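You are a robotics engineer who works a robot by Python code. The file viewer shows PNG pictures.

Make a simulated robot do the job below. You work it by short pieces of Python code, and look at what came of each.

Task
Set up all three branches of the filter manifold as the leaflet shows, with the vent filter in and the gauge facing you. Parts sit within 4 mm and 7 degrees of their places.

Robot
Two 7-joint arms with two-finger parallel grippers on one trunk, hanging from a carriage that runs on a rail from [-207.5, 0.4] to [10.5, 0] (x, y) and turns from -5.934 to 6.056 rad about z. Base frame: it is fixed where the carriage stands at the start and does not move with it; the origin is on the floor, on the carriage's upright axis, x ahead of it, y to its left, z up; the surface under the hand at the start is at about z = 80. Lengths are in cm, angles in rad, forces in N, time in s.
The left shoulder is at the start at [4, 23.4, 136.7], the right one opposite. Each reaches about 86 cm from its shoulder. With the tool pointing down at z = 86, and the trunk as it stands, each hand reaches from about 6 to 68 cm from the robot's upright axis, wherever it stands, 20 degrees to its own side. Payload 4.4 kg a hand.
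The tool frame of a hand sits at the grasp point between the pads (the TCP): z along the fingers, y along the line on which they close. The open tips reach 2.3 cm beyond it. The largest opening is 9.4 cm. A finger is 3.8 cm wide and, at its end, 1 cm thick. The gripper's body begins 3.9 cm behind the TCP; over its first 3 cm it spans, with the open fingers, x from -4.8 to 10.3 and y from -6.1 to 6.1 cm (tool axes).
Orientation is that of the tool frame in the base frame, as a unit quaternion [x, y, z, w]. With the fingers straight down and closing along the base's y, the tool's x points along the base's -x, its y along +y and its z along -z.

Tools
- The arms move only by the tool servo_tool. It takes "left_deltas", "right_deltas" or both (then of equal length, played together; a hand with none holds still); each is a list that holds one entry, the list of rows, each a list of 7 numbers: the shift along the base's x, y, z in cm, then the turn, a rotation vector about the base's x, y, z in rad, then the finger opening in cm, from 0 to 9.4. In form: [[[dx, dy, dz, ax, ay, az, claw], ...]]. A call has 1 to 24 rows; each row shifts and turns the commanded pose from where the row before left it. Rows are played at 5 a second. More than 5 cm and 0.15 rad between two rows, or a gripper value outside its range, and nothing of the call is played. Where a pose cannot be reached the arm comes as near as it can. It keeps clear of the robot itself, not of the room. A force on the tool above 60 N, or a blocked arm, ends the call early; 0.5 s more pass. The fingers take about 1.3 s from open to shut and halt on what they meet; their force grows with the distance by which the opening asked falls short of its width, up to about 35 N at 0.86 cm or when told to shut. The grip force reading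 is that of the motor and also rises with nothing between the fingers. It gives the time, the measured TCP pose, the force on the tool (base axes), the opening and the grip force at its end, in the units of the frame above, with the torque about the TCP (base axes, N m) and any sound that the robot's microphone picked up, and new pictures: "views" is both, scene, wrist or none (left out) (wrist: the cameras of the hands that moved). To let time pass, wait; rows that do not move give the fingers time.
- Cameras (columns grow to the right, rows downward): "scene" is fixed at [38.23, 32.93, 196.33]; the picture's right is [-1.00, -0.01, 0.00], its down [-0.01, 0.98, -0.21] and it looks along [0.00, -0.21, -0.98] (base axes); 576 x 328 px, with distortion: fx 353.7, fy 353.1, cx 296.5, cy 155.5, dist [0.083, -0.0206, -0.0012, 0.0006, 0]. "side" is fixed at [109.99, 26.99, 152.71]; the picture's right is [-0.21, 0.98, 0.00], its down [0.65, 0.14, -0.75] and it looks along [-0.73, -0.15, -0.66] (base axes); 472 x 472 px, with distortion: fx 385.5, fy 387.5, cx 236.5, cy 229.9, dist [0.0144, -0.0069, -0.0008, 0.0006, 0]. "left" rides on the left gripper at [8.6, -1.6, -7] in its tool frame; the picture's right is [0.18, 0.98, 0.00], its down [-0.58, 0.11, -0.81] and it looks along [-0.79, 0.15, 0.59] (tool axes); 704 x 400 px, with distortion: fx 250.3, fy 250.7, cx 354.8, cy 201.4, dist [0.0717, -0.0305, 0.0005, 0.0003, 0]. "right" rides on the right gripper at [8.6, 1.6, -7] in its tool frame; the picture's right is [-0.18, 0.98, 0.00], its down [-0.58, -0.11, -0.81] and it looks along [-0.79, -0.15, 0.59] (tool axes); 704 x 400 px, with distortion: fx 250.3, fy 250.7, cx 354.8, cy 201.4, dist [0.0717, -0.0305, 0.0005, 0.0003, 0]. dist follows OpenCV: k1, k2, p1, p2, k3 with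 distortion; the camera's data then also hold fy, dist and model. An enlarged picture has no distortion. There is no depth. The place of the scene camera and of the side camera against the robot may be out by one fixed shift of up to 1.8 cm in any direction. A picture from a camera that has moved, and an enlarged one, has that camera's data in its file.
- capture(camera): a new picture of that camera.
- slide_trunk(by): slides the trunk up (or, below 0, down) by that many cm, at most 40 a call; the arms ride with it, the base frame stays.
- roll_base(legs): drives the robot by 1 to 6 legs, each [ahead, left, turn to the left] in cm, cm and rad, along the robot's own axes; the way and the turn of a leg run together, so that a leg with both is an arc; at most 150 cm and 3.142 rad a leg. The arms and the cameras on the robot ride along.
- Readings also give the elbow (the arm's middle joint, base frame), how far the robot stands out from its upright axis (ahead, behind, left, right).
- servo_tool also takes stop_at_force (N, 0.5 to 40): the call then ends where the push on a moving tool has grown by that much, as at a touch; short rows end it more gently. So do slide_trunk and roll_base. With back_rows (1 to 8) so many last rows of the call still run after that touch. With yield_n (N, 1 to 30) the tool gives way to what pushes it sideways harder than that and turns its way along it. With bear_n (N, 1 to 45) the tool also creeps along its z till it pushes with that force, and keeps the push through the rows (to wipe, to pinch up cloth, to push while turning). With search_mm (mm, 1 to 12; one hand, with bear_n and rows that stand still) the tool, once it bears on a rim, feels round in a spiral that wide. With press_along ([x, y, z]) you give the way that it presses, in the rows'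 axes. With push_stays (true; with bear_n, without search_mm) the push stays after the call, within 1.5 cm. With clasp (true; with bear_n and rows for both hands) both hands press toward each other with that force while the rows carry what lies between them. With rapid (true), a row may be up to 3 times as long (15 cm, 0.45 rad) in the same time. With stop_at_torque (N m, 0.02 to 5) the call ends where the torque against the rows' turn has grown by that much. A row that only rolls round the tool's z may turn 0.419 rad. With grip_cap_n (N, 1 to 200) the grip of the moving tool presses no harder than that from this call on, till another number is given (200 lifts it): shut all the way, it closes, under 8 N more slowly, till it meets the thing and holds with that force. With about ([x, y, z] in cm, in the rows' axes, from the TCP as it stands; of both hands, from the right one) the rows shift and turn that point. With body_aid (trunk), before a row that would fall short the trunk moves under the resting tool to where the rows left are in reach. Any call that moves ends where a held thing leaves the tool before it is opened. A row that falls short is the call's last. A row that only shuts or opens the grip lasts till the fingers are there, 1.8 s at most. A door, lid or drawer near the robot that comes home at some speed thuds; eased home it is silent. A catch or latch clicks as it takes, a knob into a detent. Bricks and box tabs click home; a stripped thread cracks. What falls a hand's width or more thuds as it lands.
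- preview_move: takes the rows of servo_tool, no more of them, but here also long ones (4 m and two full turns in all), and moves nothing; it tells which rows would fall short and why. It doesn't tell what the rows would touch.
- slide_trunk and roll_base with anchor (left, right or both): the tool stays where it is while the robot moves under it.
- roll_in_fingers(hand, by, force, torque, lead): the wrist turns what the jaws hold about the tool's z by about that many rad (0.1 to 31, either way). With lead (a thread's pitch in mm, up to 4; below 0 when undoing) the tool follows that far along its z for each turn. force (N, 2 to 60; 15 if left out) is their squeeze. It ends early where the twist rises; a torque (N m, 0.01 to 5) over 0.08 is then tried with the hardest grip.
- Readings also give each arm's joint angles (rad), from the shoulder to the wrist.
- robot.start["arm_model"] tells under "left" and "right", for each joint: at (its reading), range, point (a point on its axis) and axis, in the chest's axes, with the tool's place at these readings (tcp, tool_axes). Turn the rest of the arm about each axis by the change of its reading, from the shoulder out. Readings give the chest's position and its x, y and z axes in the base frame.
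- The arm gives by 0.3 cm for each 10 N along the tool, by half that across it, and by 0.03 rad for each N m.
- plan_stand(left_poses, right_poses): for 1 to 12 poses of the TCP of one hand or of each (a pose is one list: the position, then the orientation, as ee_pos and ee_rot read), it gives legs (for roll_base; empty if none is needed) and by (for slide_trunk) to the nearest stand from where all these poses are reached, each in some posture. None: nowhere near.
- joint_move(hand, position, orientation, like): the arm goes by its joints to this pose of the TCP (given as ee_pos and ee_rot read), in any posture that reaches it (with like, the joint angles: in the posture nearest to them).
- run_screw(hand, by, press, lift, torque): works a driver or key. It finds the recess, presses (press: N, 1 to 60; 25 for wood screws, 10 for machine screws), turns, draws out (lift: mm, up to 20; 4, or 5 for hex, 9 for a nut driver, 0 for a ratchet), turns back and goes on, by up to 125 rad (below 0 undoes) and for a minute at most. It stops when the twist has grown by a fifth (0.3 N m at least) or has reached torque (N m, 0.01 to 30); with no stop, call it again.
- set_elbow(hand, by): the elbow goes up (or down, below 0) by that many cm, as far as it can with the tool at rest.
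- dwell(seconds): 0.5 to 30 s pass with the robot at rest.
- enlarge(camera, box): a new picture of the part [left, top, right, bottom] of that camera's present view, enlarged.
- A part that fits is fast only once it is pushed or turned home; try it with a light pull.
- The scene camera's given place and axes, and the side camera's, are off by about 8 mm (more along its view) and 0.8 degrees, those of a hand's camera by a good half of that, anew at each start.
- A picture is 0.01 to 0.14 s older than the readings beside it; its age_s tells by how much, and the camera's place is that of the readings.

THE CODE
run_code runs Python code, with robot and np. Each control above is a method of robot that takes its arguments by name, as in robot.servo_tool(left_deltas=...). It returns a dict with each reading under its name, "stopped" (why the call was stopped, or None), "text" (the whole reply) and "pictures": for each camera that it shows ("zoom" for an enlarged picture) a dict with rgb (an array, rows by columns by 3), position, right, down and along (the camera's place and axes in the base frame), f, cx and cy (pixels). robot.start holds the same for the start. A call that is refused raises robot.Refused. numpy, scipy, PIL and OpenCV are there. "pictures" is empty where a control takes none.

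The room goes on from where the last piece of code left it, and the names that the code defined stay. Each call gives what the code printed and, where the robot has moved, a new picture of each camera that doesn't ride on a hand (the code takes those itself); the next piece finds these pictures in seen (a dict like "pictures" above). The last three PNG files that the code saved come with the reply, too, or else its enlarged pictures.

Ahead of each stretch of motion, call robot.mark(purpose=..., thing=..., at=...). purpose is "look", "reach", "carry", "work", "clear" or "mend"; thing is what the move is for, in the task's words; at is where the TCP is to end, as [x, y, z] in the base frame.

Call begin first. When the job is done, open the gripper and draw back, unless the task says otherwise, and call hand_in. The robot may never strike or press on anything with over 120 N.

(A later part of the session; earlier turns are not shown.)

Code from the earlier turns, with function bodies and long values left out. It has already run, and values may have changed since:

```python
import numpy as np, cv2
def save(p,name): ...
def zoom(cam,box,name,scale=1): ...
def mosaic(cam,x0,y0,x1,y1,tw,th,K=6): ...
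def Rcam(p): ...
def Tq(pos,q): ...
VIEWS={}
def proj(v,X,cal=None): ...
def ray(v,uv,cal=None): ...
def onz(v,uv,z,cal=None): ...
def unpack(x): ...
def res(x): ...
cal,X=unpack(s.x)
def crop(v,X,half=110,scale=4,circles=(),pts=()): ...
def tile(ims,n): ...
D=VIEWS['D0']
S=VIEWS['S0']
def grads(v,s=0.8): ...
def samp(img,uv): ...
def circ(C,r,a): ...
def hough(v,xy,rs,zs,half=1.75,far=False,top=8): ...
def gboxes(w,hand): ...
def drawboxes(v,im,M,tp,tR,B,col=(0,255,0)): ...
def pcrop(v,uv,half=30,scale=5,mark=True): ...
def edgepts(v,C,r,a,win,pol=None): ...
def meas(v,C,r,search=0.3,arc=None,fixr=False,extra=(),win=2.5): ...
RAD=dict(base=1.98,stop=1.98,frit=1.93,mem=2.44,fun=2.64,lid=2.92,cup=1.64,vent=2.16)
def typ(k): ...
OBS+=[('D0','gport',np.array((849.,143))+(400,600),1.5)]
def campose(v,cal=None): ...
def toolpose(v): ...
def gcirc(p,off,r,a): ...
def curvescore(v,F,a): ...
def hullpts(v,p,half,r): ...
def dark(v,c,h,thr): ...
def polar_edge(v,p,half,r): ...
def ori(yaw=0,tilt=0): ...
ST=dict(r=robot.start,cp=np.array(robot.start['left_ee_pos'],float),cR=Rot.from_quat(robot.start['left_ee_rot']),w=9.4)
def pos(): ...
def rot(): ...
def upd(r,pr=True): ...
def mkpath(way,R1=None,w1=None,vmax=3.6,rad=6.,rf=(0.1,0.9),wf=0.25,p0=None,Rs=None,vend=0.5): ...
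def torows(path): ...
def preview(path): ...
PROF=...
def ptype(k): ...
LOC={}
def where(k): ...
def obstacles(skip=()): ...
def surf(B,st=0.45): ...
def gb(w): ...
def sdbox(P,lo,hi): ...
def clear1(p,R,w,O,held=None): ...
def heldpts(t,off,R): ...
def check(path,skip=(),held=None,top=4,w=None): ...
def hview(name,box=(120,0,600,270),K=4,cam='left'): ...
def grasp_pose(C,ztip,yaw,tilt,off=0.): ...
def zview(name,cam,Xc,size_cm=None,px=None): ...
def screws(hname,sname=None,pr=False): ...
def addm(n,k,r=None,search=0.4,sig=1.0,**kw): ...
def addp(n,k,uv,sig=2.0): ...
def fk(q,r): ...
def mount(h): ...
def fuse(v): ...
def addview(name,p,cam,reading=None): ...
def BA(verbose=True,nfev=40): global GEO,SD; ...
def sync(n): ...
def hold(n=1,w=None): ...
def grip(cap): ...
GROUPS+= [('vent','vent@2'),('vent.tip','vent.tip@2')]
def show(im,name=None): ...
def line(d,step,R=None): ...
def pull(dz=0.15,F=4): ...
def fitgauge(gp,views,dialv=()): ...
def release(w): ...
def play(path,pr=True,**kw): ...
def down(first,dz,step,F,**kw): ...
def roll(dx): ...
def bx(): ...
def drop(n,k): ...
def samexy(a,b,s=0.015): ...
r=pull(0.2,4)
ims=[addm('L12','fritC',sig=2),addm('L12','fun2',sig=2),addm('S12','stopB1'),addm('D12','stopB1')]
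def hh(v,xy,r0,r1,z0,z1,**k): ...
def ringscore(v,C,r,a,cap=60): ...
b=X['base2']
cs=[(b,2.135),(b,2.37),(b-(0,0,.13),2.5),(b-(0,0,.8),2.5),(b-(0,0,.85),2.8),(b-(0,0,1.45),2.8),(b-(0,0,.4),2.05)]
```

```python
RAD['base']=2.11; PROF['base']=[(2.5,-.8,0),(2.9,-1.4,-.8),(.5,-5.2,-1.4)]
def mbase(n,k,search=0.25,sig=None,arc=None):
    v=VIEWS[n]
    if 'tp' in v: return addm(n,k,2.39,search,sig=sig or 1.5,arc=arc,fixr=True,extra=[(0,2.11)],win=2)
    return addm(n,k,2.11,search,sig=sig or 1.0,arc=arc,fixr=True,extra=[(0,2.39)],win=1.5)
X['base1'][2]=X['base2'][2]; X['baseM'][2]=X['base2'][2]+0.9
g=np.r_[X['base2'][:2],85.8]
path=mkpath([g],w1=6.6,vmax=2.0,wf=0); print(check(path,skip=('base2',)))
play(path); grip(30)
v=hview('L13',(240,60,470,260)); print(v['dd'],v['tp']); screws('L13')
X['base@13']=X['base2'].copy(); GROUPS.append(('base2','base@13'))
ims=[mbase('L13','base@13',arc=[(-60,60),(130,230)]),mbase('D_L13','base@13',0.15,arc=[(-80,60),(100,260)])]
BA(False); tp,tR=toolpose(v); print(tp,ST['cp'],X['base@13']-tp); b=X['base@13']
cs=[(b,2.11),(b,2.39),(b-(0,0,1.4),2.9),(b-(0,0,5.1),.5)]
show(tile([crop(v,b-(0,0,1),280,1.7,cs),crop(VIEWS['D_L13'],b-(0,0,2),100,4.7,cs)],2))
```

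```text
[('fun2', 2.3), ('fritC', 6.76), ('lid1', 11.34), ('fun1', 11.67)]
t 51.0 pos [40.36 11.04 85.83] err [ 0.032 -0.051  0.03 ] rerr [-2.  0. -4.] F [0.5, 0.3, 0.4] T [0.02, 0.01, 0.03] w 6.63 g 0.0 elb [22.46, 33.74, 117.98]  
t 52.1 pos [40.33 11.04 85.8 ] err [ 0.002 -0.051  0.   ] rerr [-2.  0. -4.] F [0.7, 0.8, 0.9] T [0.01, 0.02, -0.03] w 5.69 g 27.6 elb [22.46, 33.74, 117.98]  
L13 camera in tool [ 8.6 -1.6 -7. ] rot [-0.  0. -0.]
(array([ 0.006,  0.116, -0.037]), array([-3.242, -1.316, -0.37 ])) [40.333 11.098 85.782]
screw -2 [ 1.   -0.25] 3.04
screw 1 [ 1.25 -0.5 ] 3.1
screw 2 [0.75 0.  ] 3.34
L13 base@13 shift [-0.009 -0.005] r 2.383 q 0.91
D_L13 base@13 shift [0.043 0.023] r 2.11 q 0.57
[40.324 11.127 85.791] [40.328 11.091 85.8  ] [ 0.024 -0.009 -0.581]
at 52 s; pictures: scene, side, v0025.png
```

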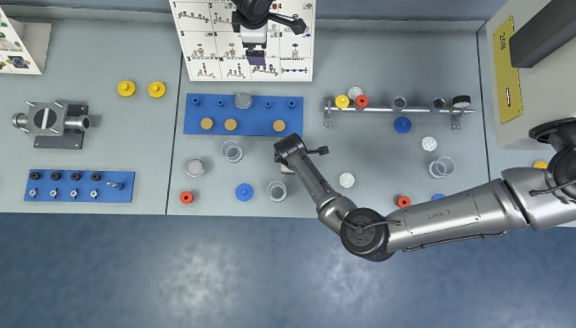

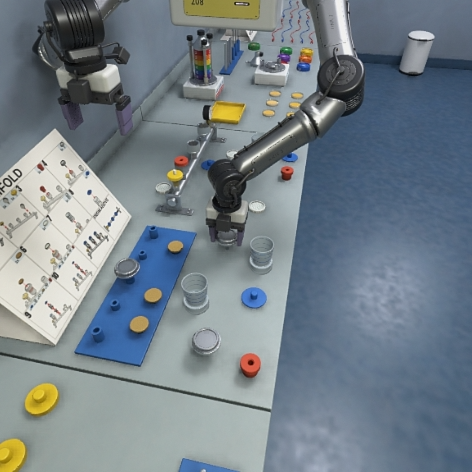

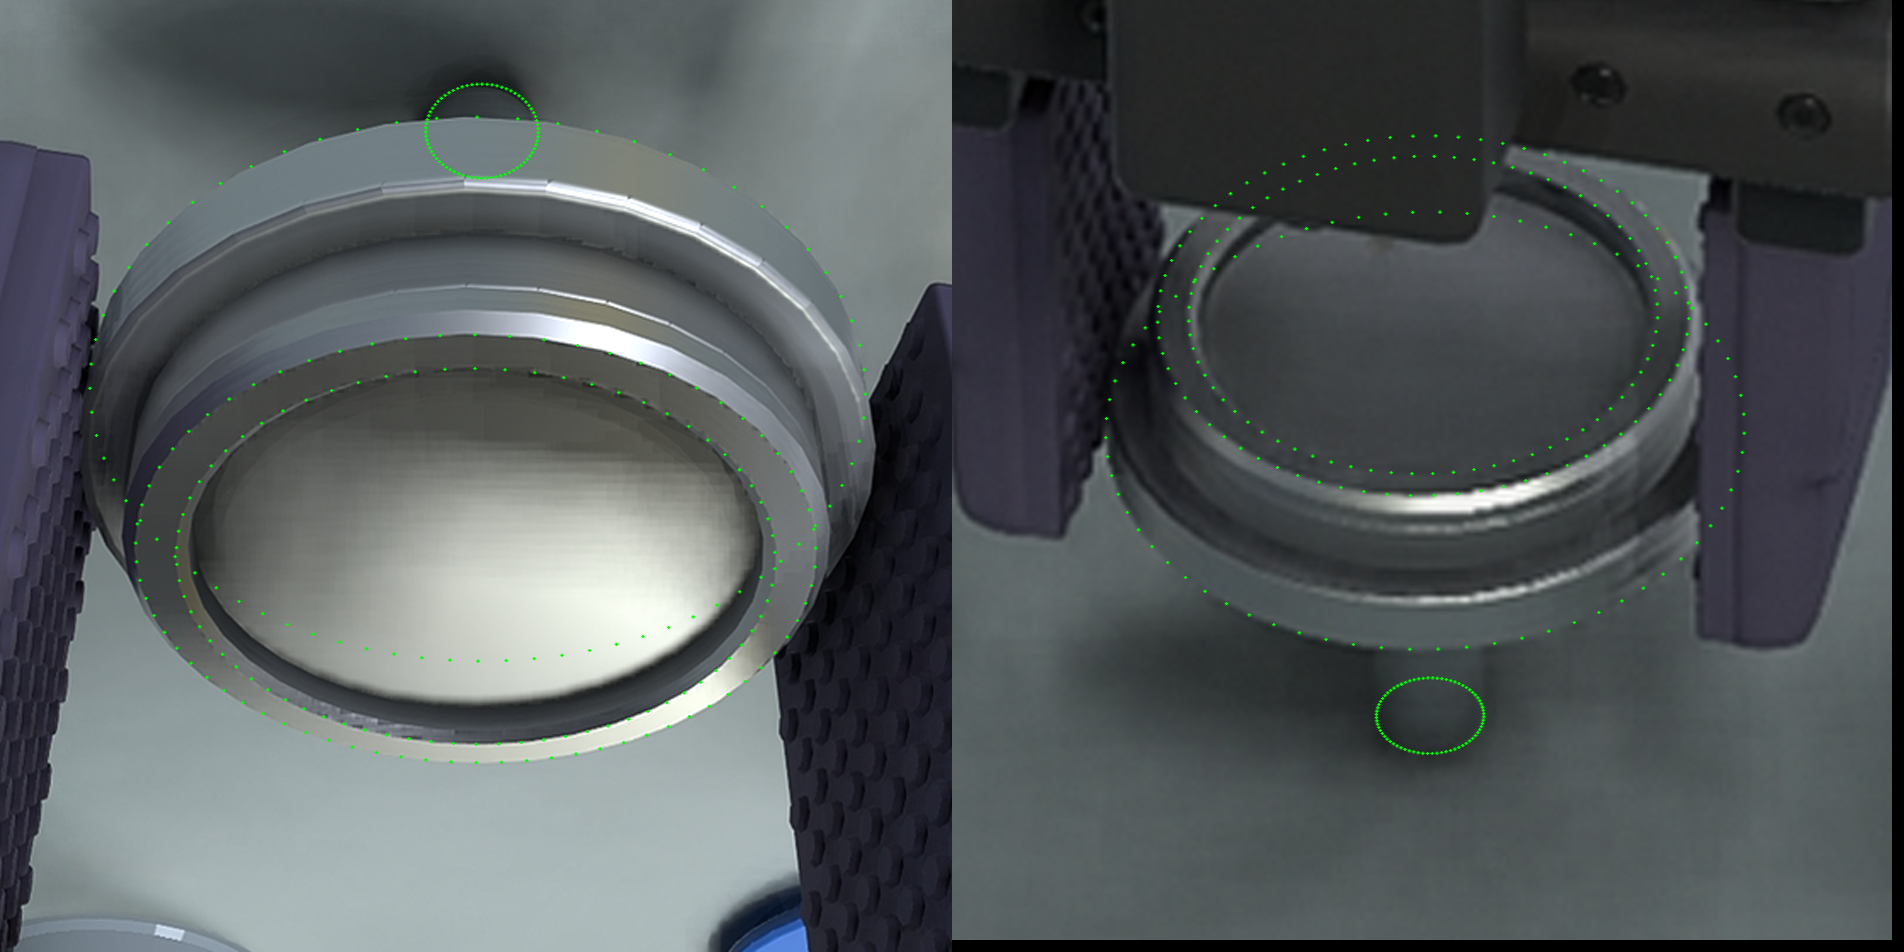

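```python
def slowend(path,tgt,R,w,zs=(.3,.1,0)): return path+[(tgt+(0,0,z),R,w) for z in zs]
OFF=X['base@13']-tp; LOC['base2']=None; H=heldpts('base',OFF,ST['cR'])
tgt=np.r_[X['stopB1'][:2]-OFF[:2],98.0]
path=slowend(mkpath([ST['cp']+(0,0,12),tgt+(0,0,3),tgt+(0,0,.6)],ori(0),rad=[6,2.5]),tgt,ori(0),0.)
c=check(path,held=H,w=5.7); print(len(path),c,preview(path))
robot.mark(purpose='carry',thing='steel base to the stopper of branch 1',at=[float(tgt[0]),float(tgt[1]),94.0])
play(path)
v=hview('L14',(230,30,480,260)); print(v['dd'],v['tp']); screws('L14'); zd=zview('D14','side',X['cup1']+(0,0,4))
X['base@14']=v['tp']+OFF
ims=[mbase('L14','base@14',arc=[(-60,60),(130,230)]),mbase('D14','base@14',0.15,arc=[(-100,40),(150,260)]),addm('L14','stopB1',2.0,0.2,arc=[(-100,100)],fixr=True,sig=1.5)]
BA(False); tp,tR=toolpose(v); b=X['base@14']; print(tp,ST['cp'],b-tp,'hole-base',X['stopB1']-b)
cs=[(b,2.39),(b-(0,0,5.1),.5),(X['stopB1'],2.0),(X['stopB1']+(0,0,.1),.74)]
show(tile([crop(v,b-(0,0,4),280,1.7,cs),crop(VIEWS['D14'],b-(0,0,3.5),100,4.7,cs)],2))
```

```text
18 [('stop2', 0.61), ('stopB1', 0.67), ('cup1', 1.71), ('fun2', 2.71)] every row is in reach
t 56.0 pos [18.5  -7.6  97.89] err [-0.016 -0.001 -0.11 ] rerr [-4. -2. -4.] F [0.3, -0.6, -0.9] T [0.01, 0.03, -0.02] w 5.69 g 27.2 elb [25.21, 24.12, 119.38]  
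L14 camera in tool [ 8.6 -1.6 -7. ] rot [ 0.  0. -0.]
(array([0.013, 0.157, 0.101]), array([-0.331, -0.096,  4.797])) [18.507 -7.522 97.941]
screw -2 [0.   0.75] 2.2
screw 1 [-0.75 -1.5 ] 2.79
screw 2 [-0.75  0.25] 2.86
L14 base@14 shift [-0. -0.] r 2.395 q 0.94
D14 base@14 shift [0.111 0.052] r 2.11 q 0.67
L14 stopB1 shift [-0.049  0.003] r 2.0 q 0.76
[18.526 -7.528 97.95 ] [18.516 -7.599 98.   ] [ 0.069  0.004 -0.62 ] hole-base [-0.066 -0.083 -5.796]
at 56 s; pictures: scene, side, v0026.png
```

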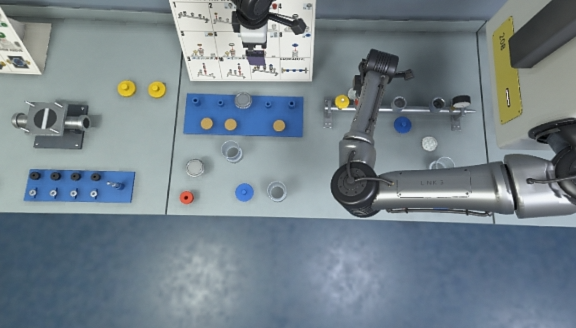

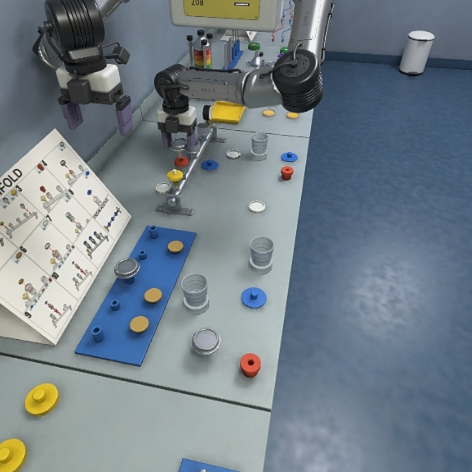

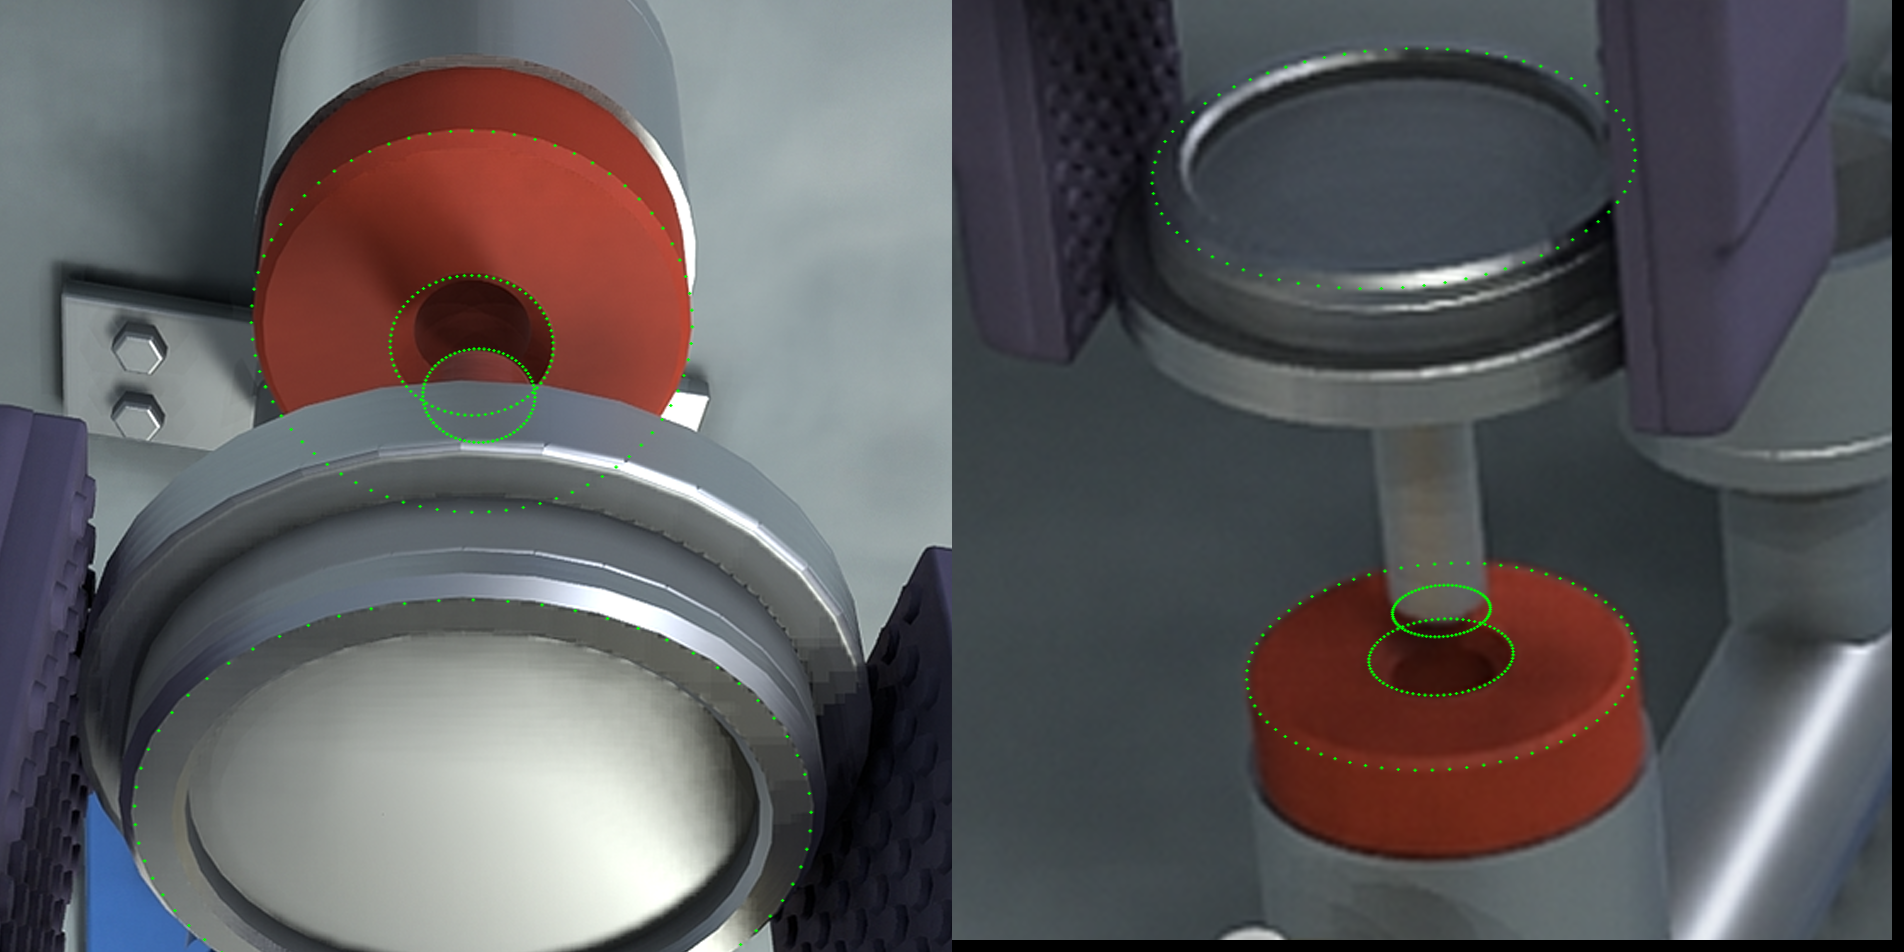

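```python
robot.mark(purpose='work',thing='press the base into the stopper',at=[18.5,-7.63,94.2])
r=down(ST['cp']+(-.02,-.035,-.4),4.3,0.3,10)
zd=zview('tmp','side',X['cup1']+(0,0,2)); show(cv2.resize(zd['rgb'],None,fx=2,fy=2,interpolation=cv2.INTER_CUBIC))
```

```text
t 59.4 pos [18.4  -7.6  94.59] err [-0.096  0.034 -0.005] rerr [-2.  0. -4.] F [-0.3, 0.0, -0.1] T [0.09, -0.01, 0.01] w 5.69 g 26.8 elb [24.07, 24.14, 117.57] STOP stopped in row 14 (left hand): the force on the tool changed by as much as was asked; the commanded pose now l
at 59 s; pictures: scene, side, v0027.png
```

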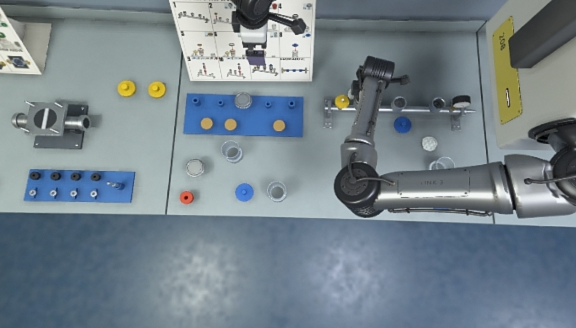

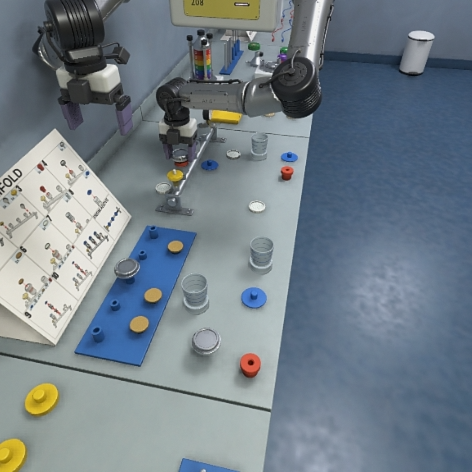

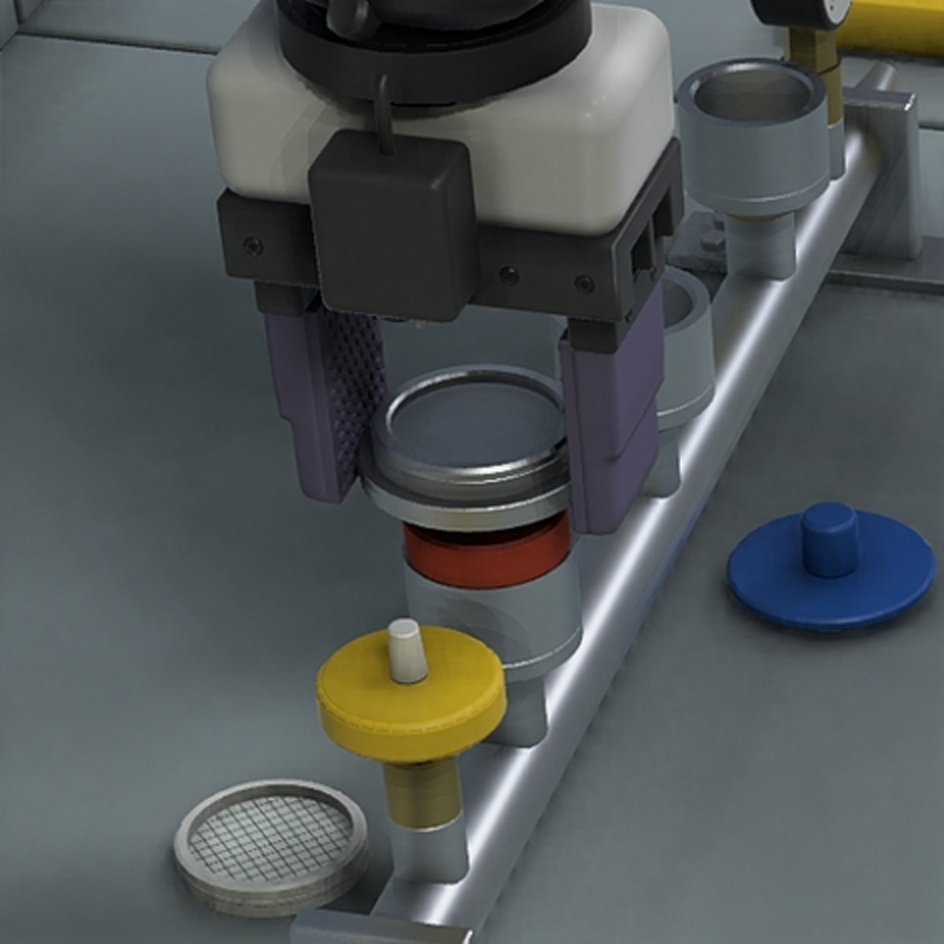

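```python
r=play(line((0,0,-1.0),0.12),stop_at_force=22)
```

```text
t 61.7 pos [18.41 -7.62 94.58] err [-0.086  0.014  0.   ] rerr [-2.  0. -4.] F [-0.4, -0.3, 0.5] T [0.0, -0.01, -0.01] w 5.69 g 27.5 elb [23.9, 23.84, 117.27] STOP stopped in row 9 (left hand): the force on the tool changed by as much as was asked; the commanded pose now li
at 62 s; pictures: scene, side
```

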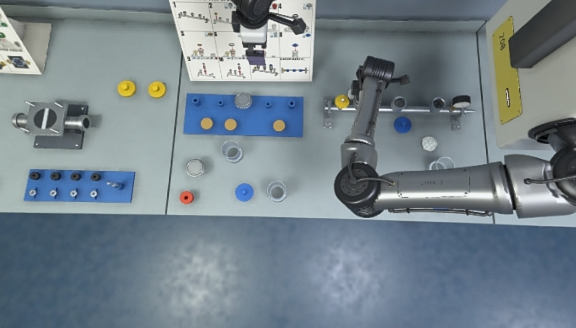

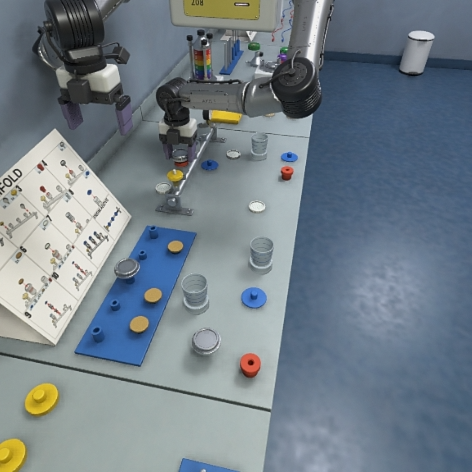

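```python
robot.mark(purpose='work',thing='light pull on the base',at=[18.5,-7.63,94.8])
r=pull(0.2,4)
v=hview('L15',(240,30,470,260)); zd=zview('tmp','side',X['cup1']+(0,0,2))
show(tile([v['rgb'][150:1094,920:1900],cv2.resize(zd['rgb'],None,fx=2,fy=2,interpolation=cv2.INTER_CUBIC)],2))
```

```text
t 62.6 pos [18.42 -7.78 94.82] err [-0.076 -0.146  0.04 ] rerr [ 0. -2. -4.] F [-0.6, 1.1, -1.4] T [0.05, -0.06, 0.02] w 5.69 g 27.6 elb [23.9, 23.85, 117.4]  
L15 camera in tool [ 8.6 -1.6 -7. ] rot [ 0.  0. -0.]
at 63 s; pictures: scene, side, v0028.png
```

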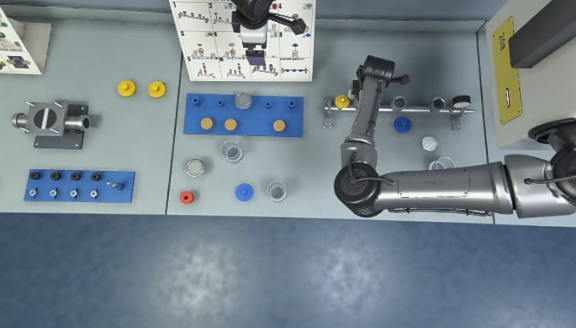

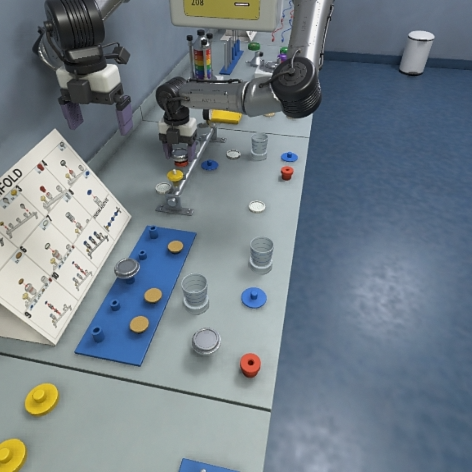

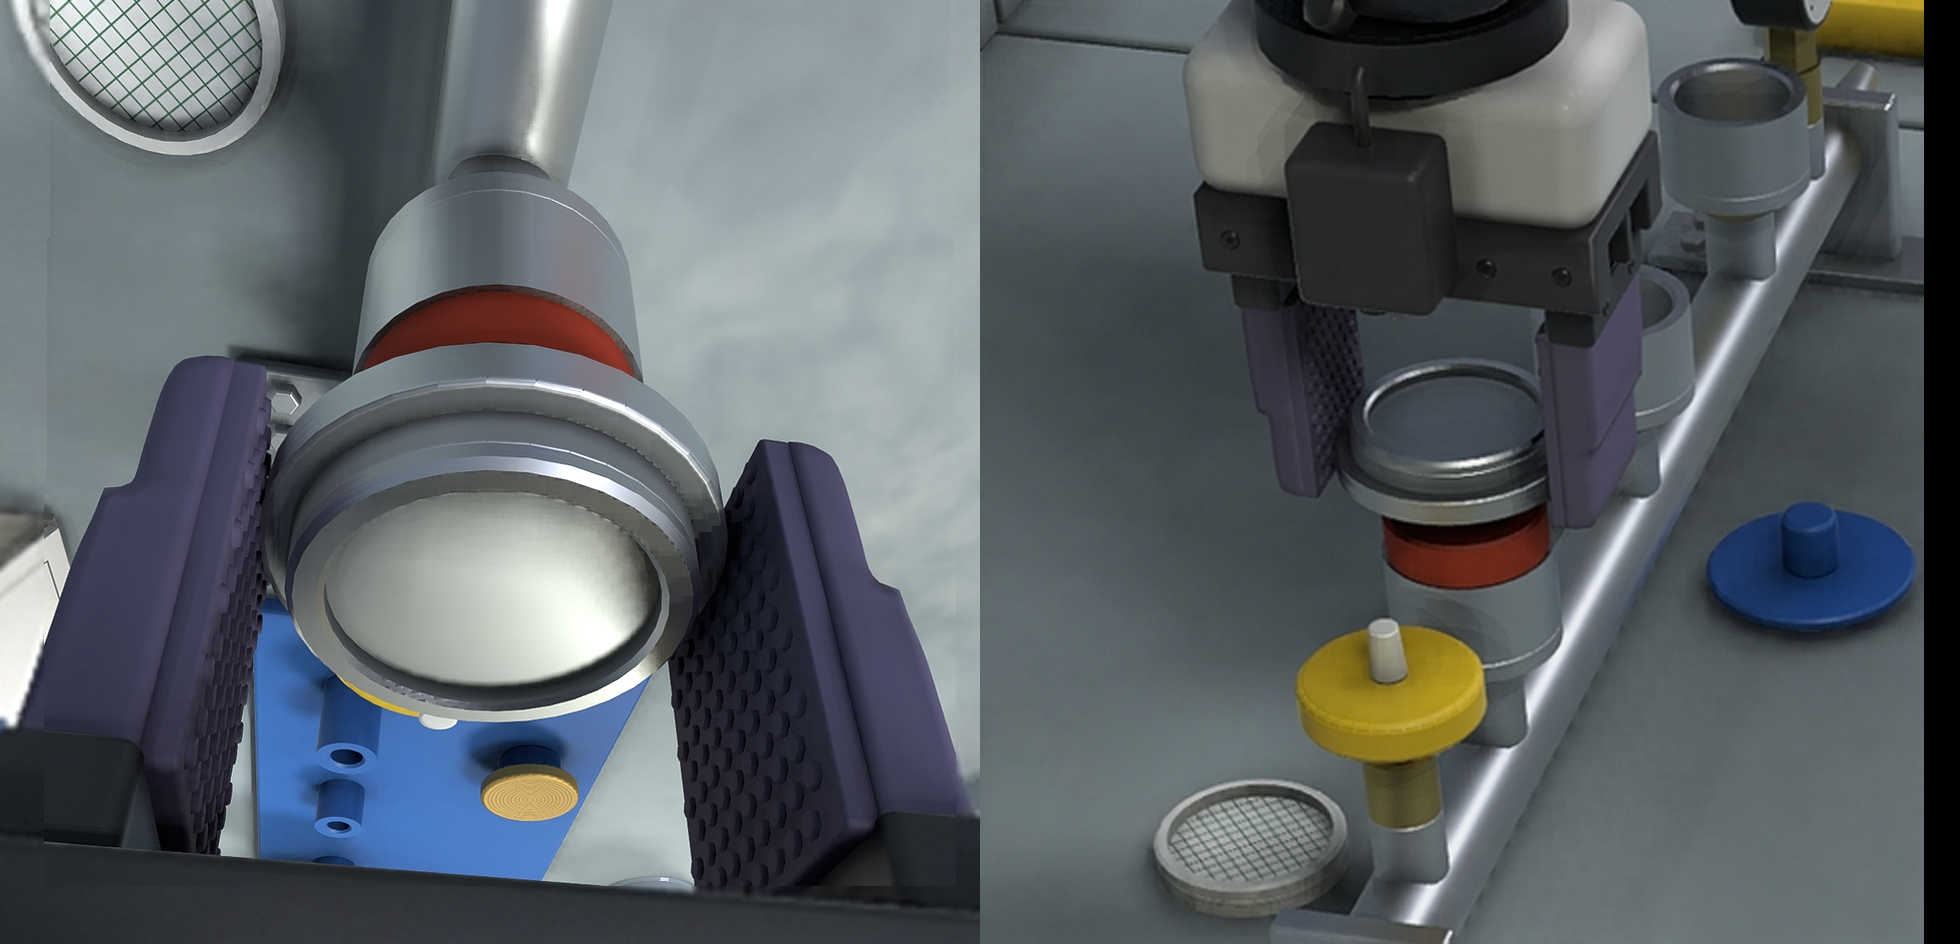

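```python
Ptop,d=ray(VIEWS['D0b'],np.array([165.,548])); top=Ptop+d*(X['lf2'][0]-Ptop[0])/d[0]; print(X['lf1'],X['lf2'],top)
ex=(X['lf2']-X['lf1']); ex/=np.linalg.norm(ex); eu=top-X['lf2']; eu-=ex*(eu@ex); print(np.linalg.norm(eu)); eu/=np.linalg.norm(eu)
def rectify(v,a0,a1,b0,b1,k=100):
    A,B=np.meshgrid(np.arange(a0,a1,1/k),np.arange(b1,b0,-1/k)); P=X['lf1']+A[...,None]*ex+B[...,None]*eu; uv=proj(v,P).astype(np.float32)
    return cv2.remap(v['rgb'],uv[...,0],uv[...,1],cv2.INTER_CUBIC)
z=robot.enlarge(camera='right',box=[150,20,400,162])['pictures']['zoom']; rv=addview('tmpR',z,'right',ST['r']); 
show(rectify(S,0,42,0,28,45)); show(rv['rgb']); VIEWS.pop('tmpR')
```

```text
[ 75.725 -17.573  80.501] [ 33.661 -18.744  80.375] [ 33.661 -38.966 103.555]
30.757375073846823
at 63 s; pictures: v0029.png, v0030.png
```

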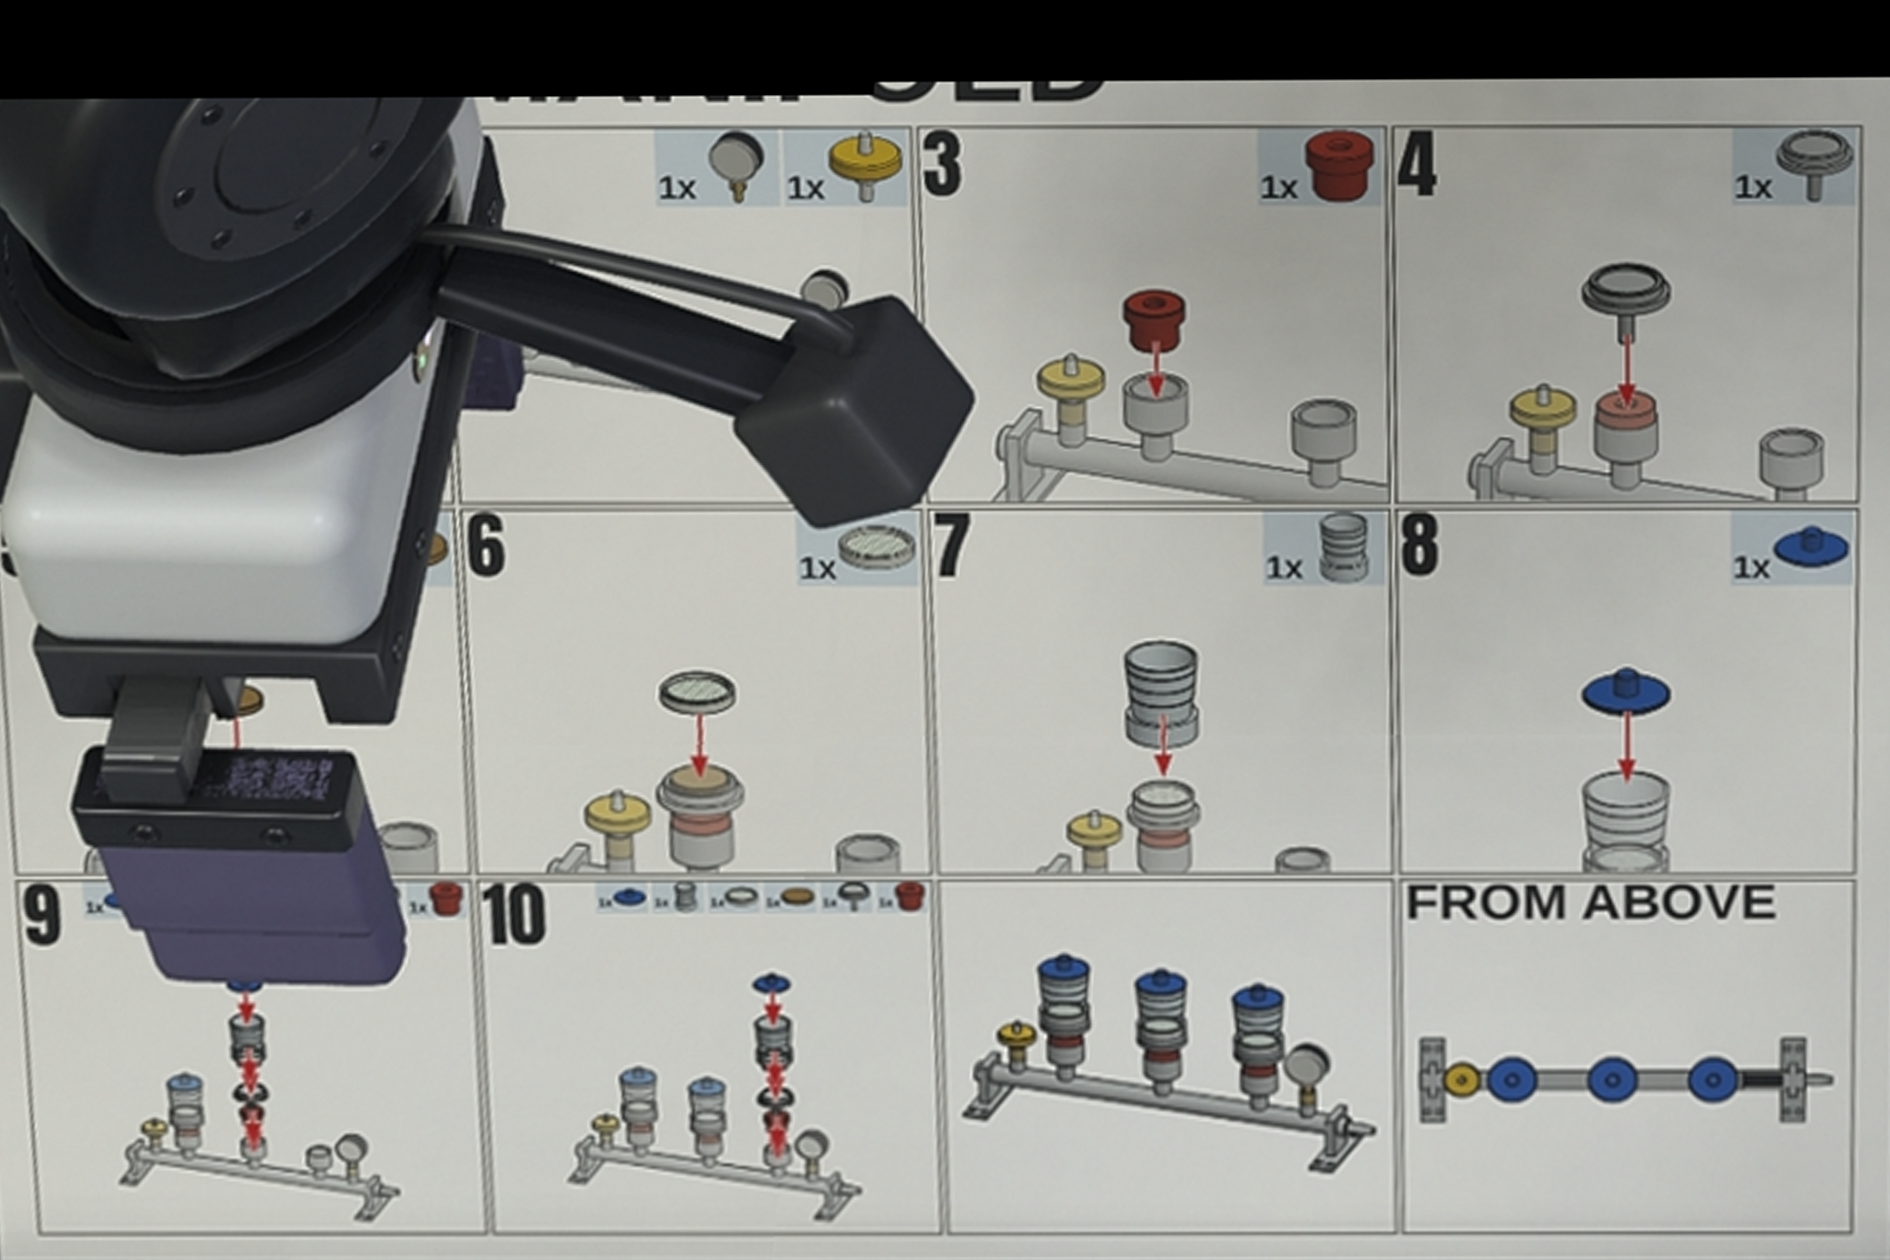

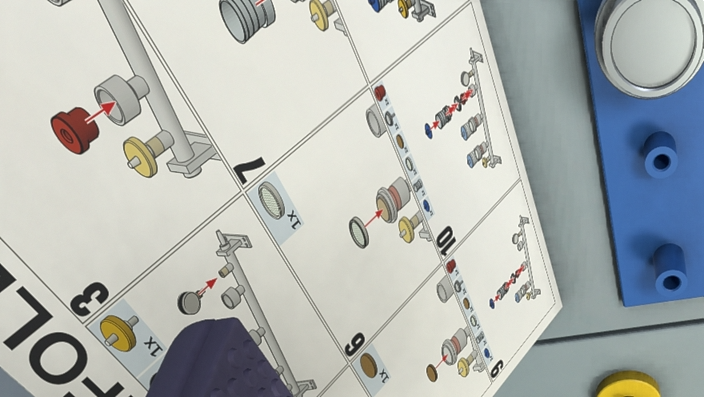

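```python
z=robot.enlarge(camera='right',box=[235,55,352,121])['pictures']['zoom']; rv=addview('tmpR',z,'right',ST['r'])
a=rectify(rv,12,18,8,14,150); VIEWS.pop('tmpR')
b=rectify(S,12,18,8,14,150)
show(tile([a,b],2))
show(tile([rectify(S,23,29,8,14.5,140),rectify(S,33.5,39,8,14.5,140)],2))
```

```text
at 63 s; pictures: v0031.png, v0032.png
```

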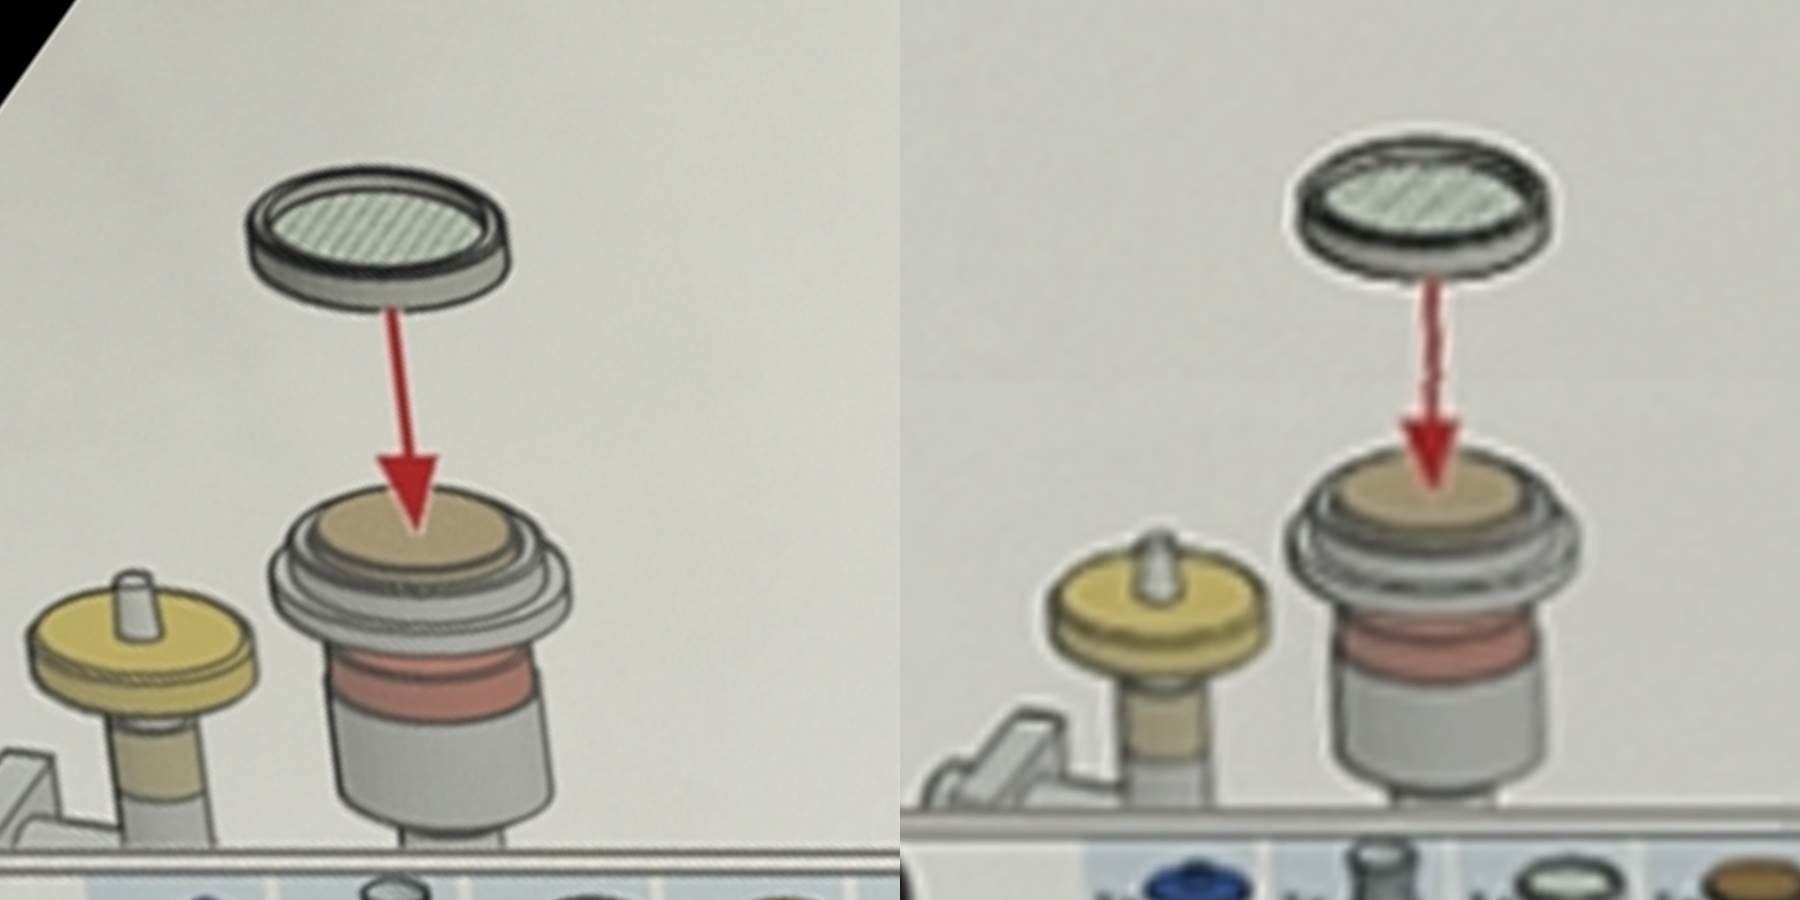

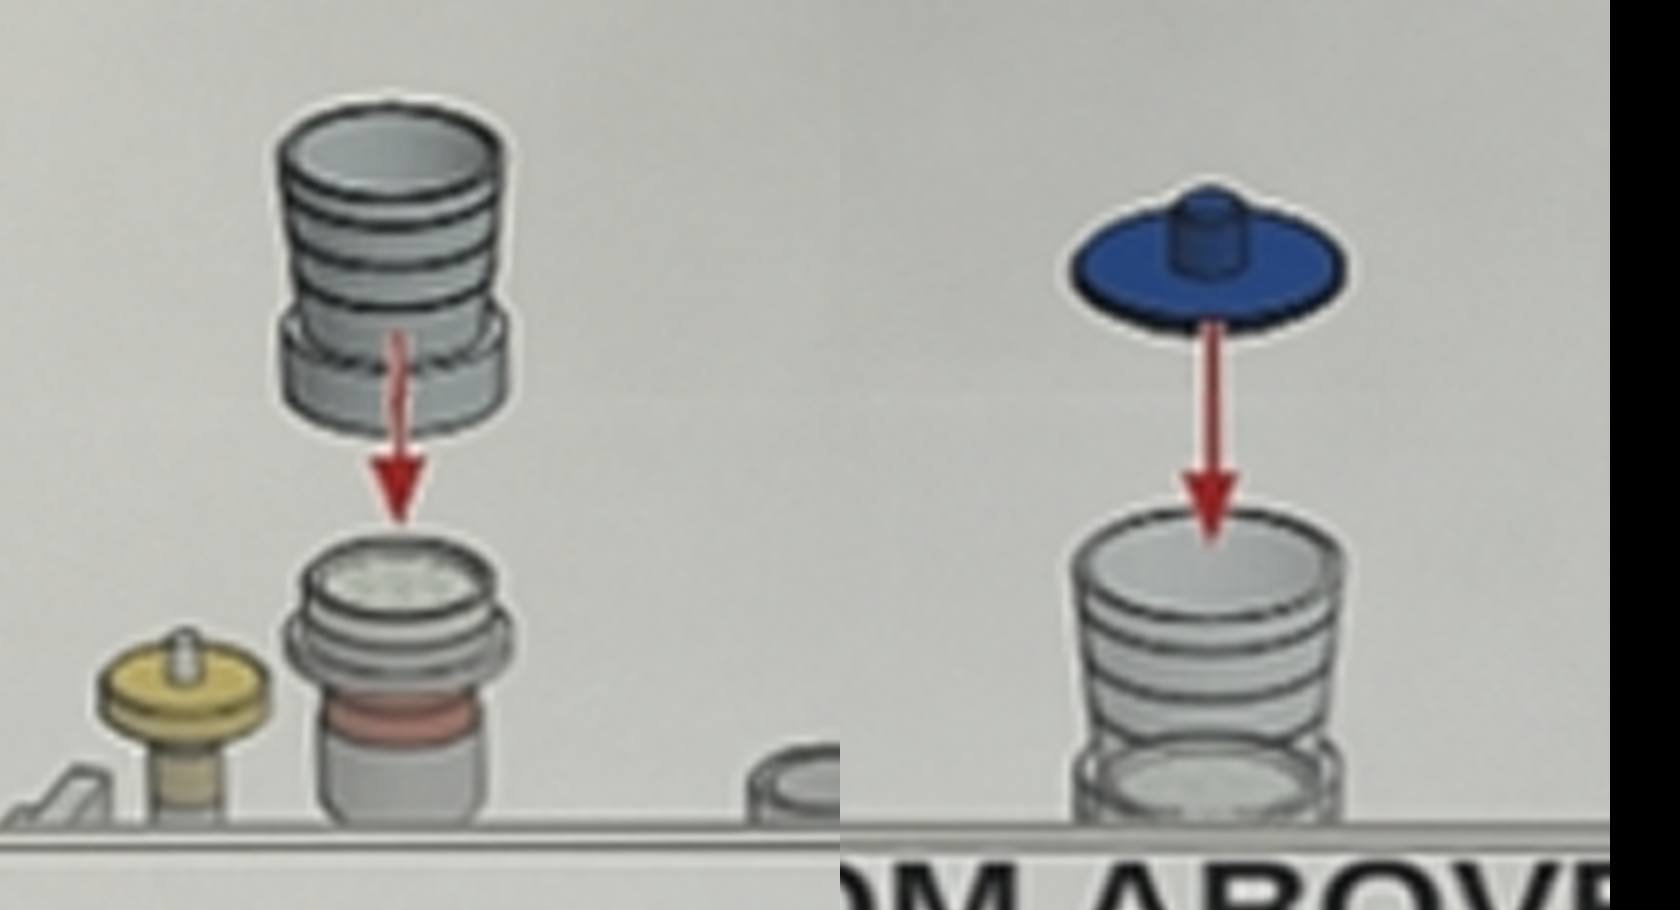

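```python
robot.mark(purpose='work',thing='press the base onto its seat',at=[18.5,-7.63,94.58])
r=play(line((0,0,-1.8),0.2),stop_at_force=35)
```

```text
t 64.8 pos [18.65 -7.64 94.06] err [ 0.154 -0.006  1.08 ] rerr [-2. -2. -2.] F [-3.2, 5.2, 22.6] T [0.18, 0.05, 0.14] w 5.67 g 27.8 elb [23.59, 24.05, 116.78]
at 65 s; pictures: scene, side
```

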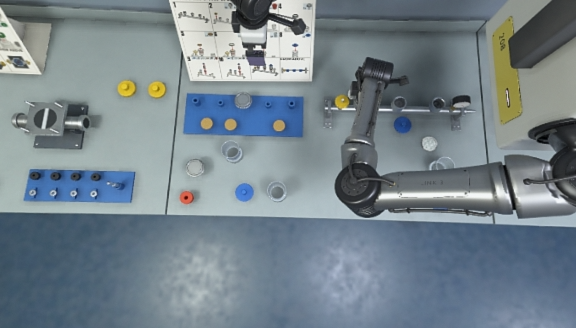

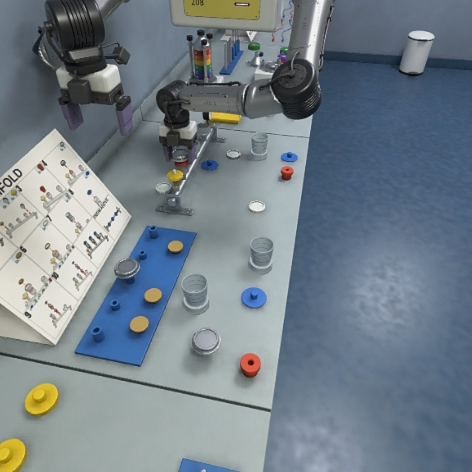

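```python
v=hview('L16',(240,30,470,260)); zd=zview('D16','side',X['cup1']+(0,0,2)); print(v['tp'])
b=np.r_[X['stopB1'][:2],93.98]; cs=[(b,2.39),(b-(0,0,1.4),2.9),(X['stopB1'],2.0)]
show(tile([crop(v,b-(0,0,1),300,1.6,cs),crop(zd,b-(0,0,1),100,4.7,cs)],2))
```

```text
L16 camera in tool [ 8.6 -1.6 -7. ] rot [-0.  0. -0.]
[18.623 -7.603 93.991]
at 65 s; pictures: v0033.png
```

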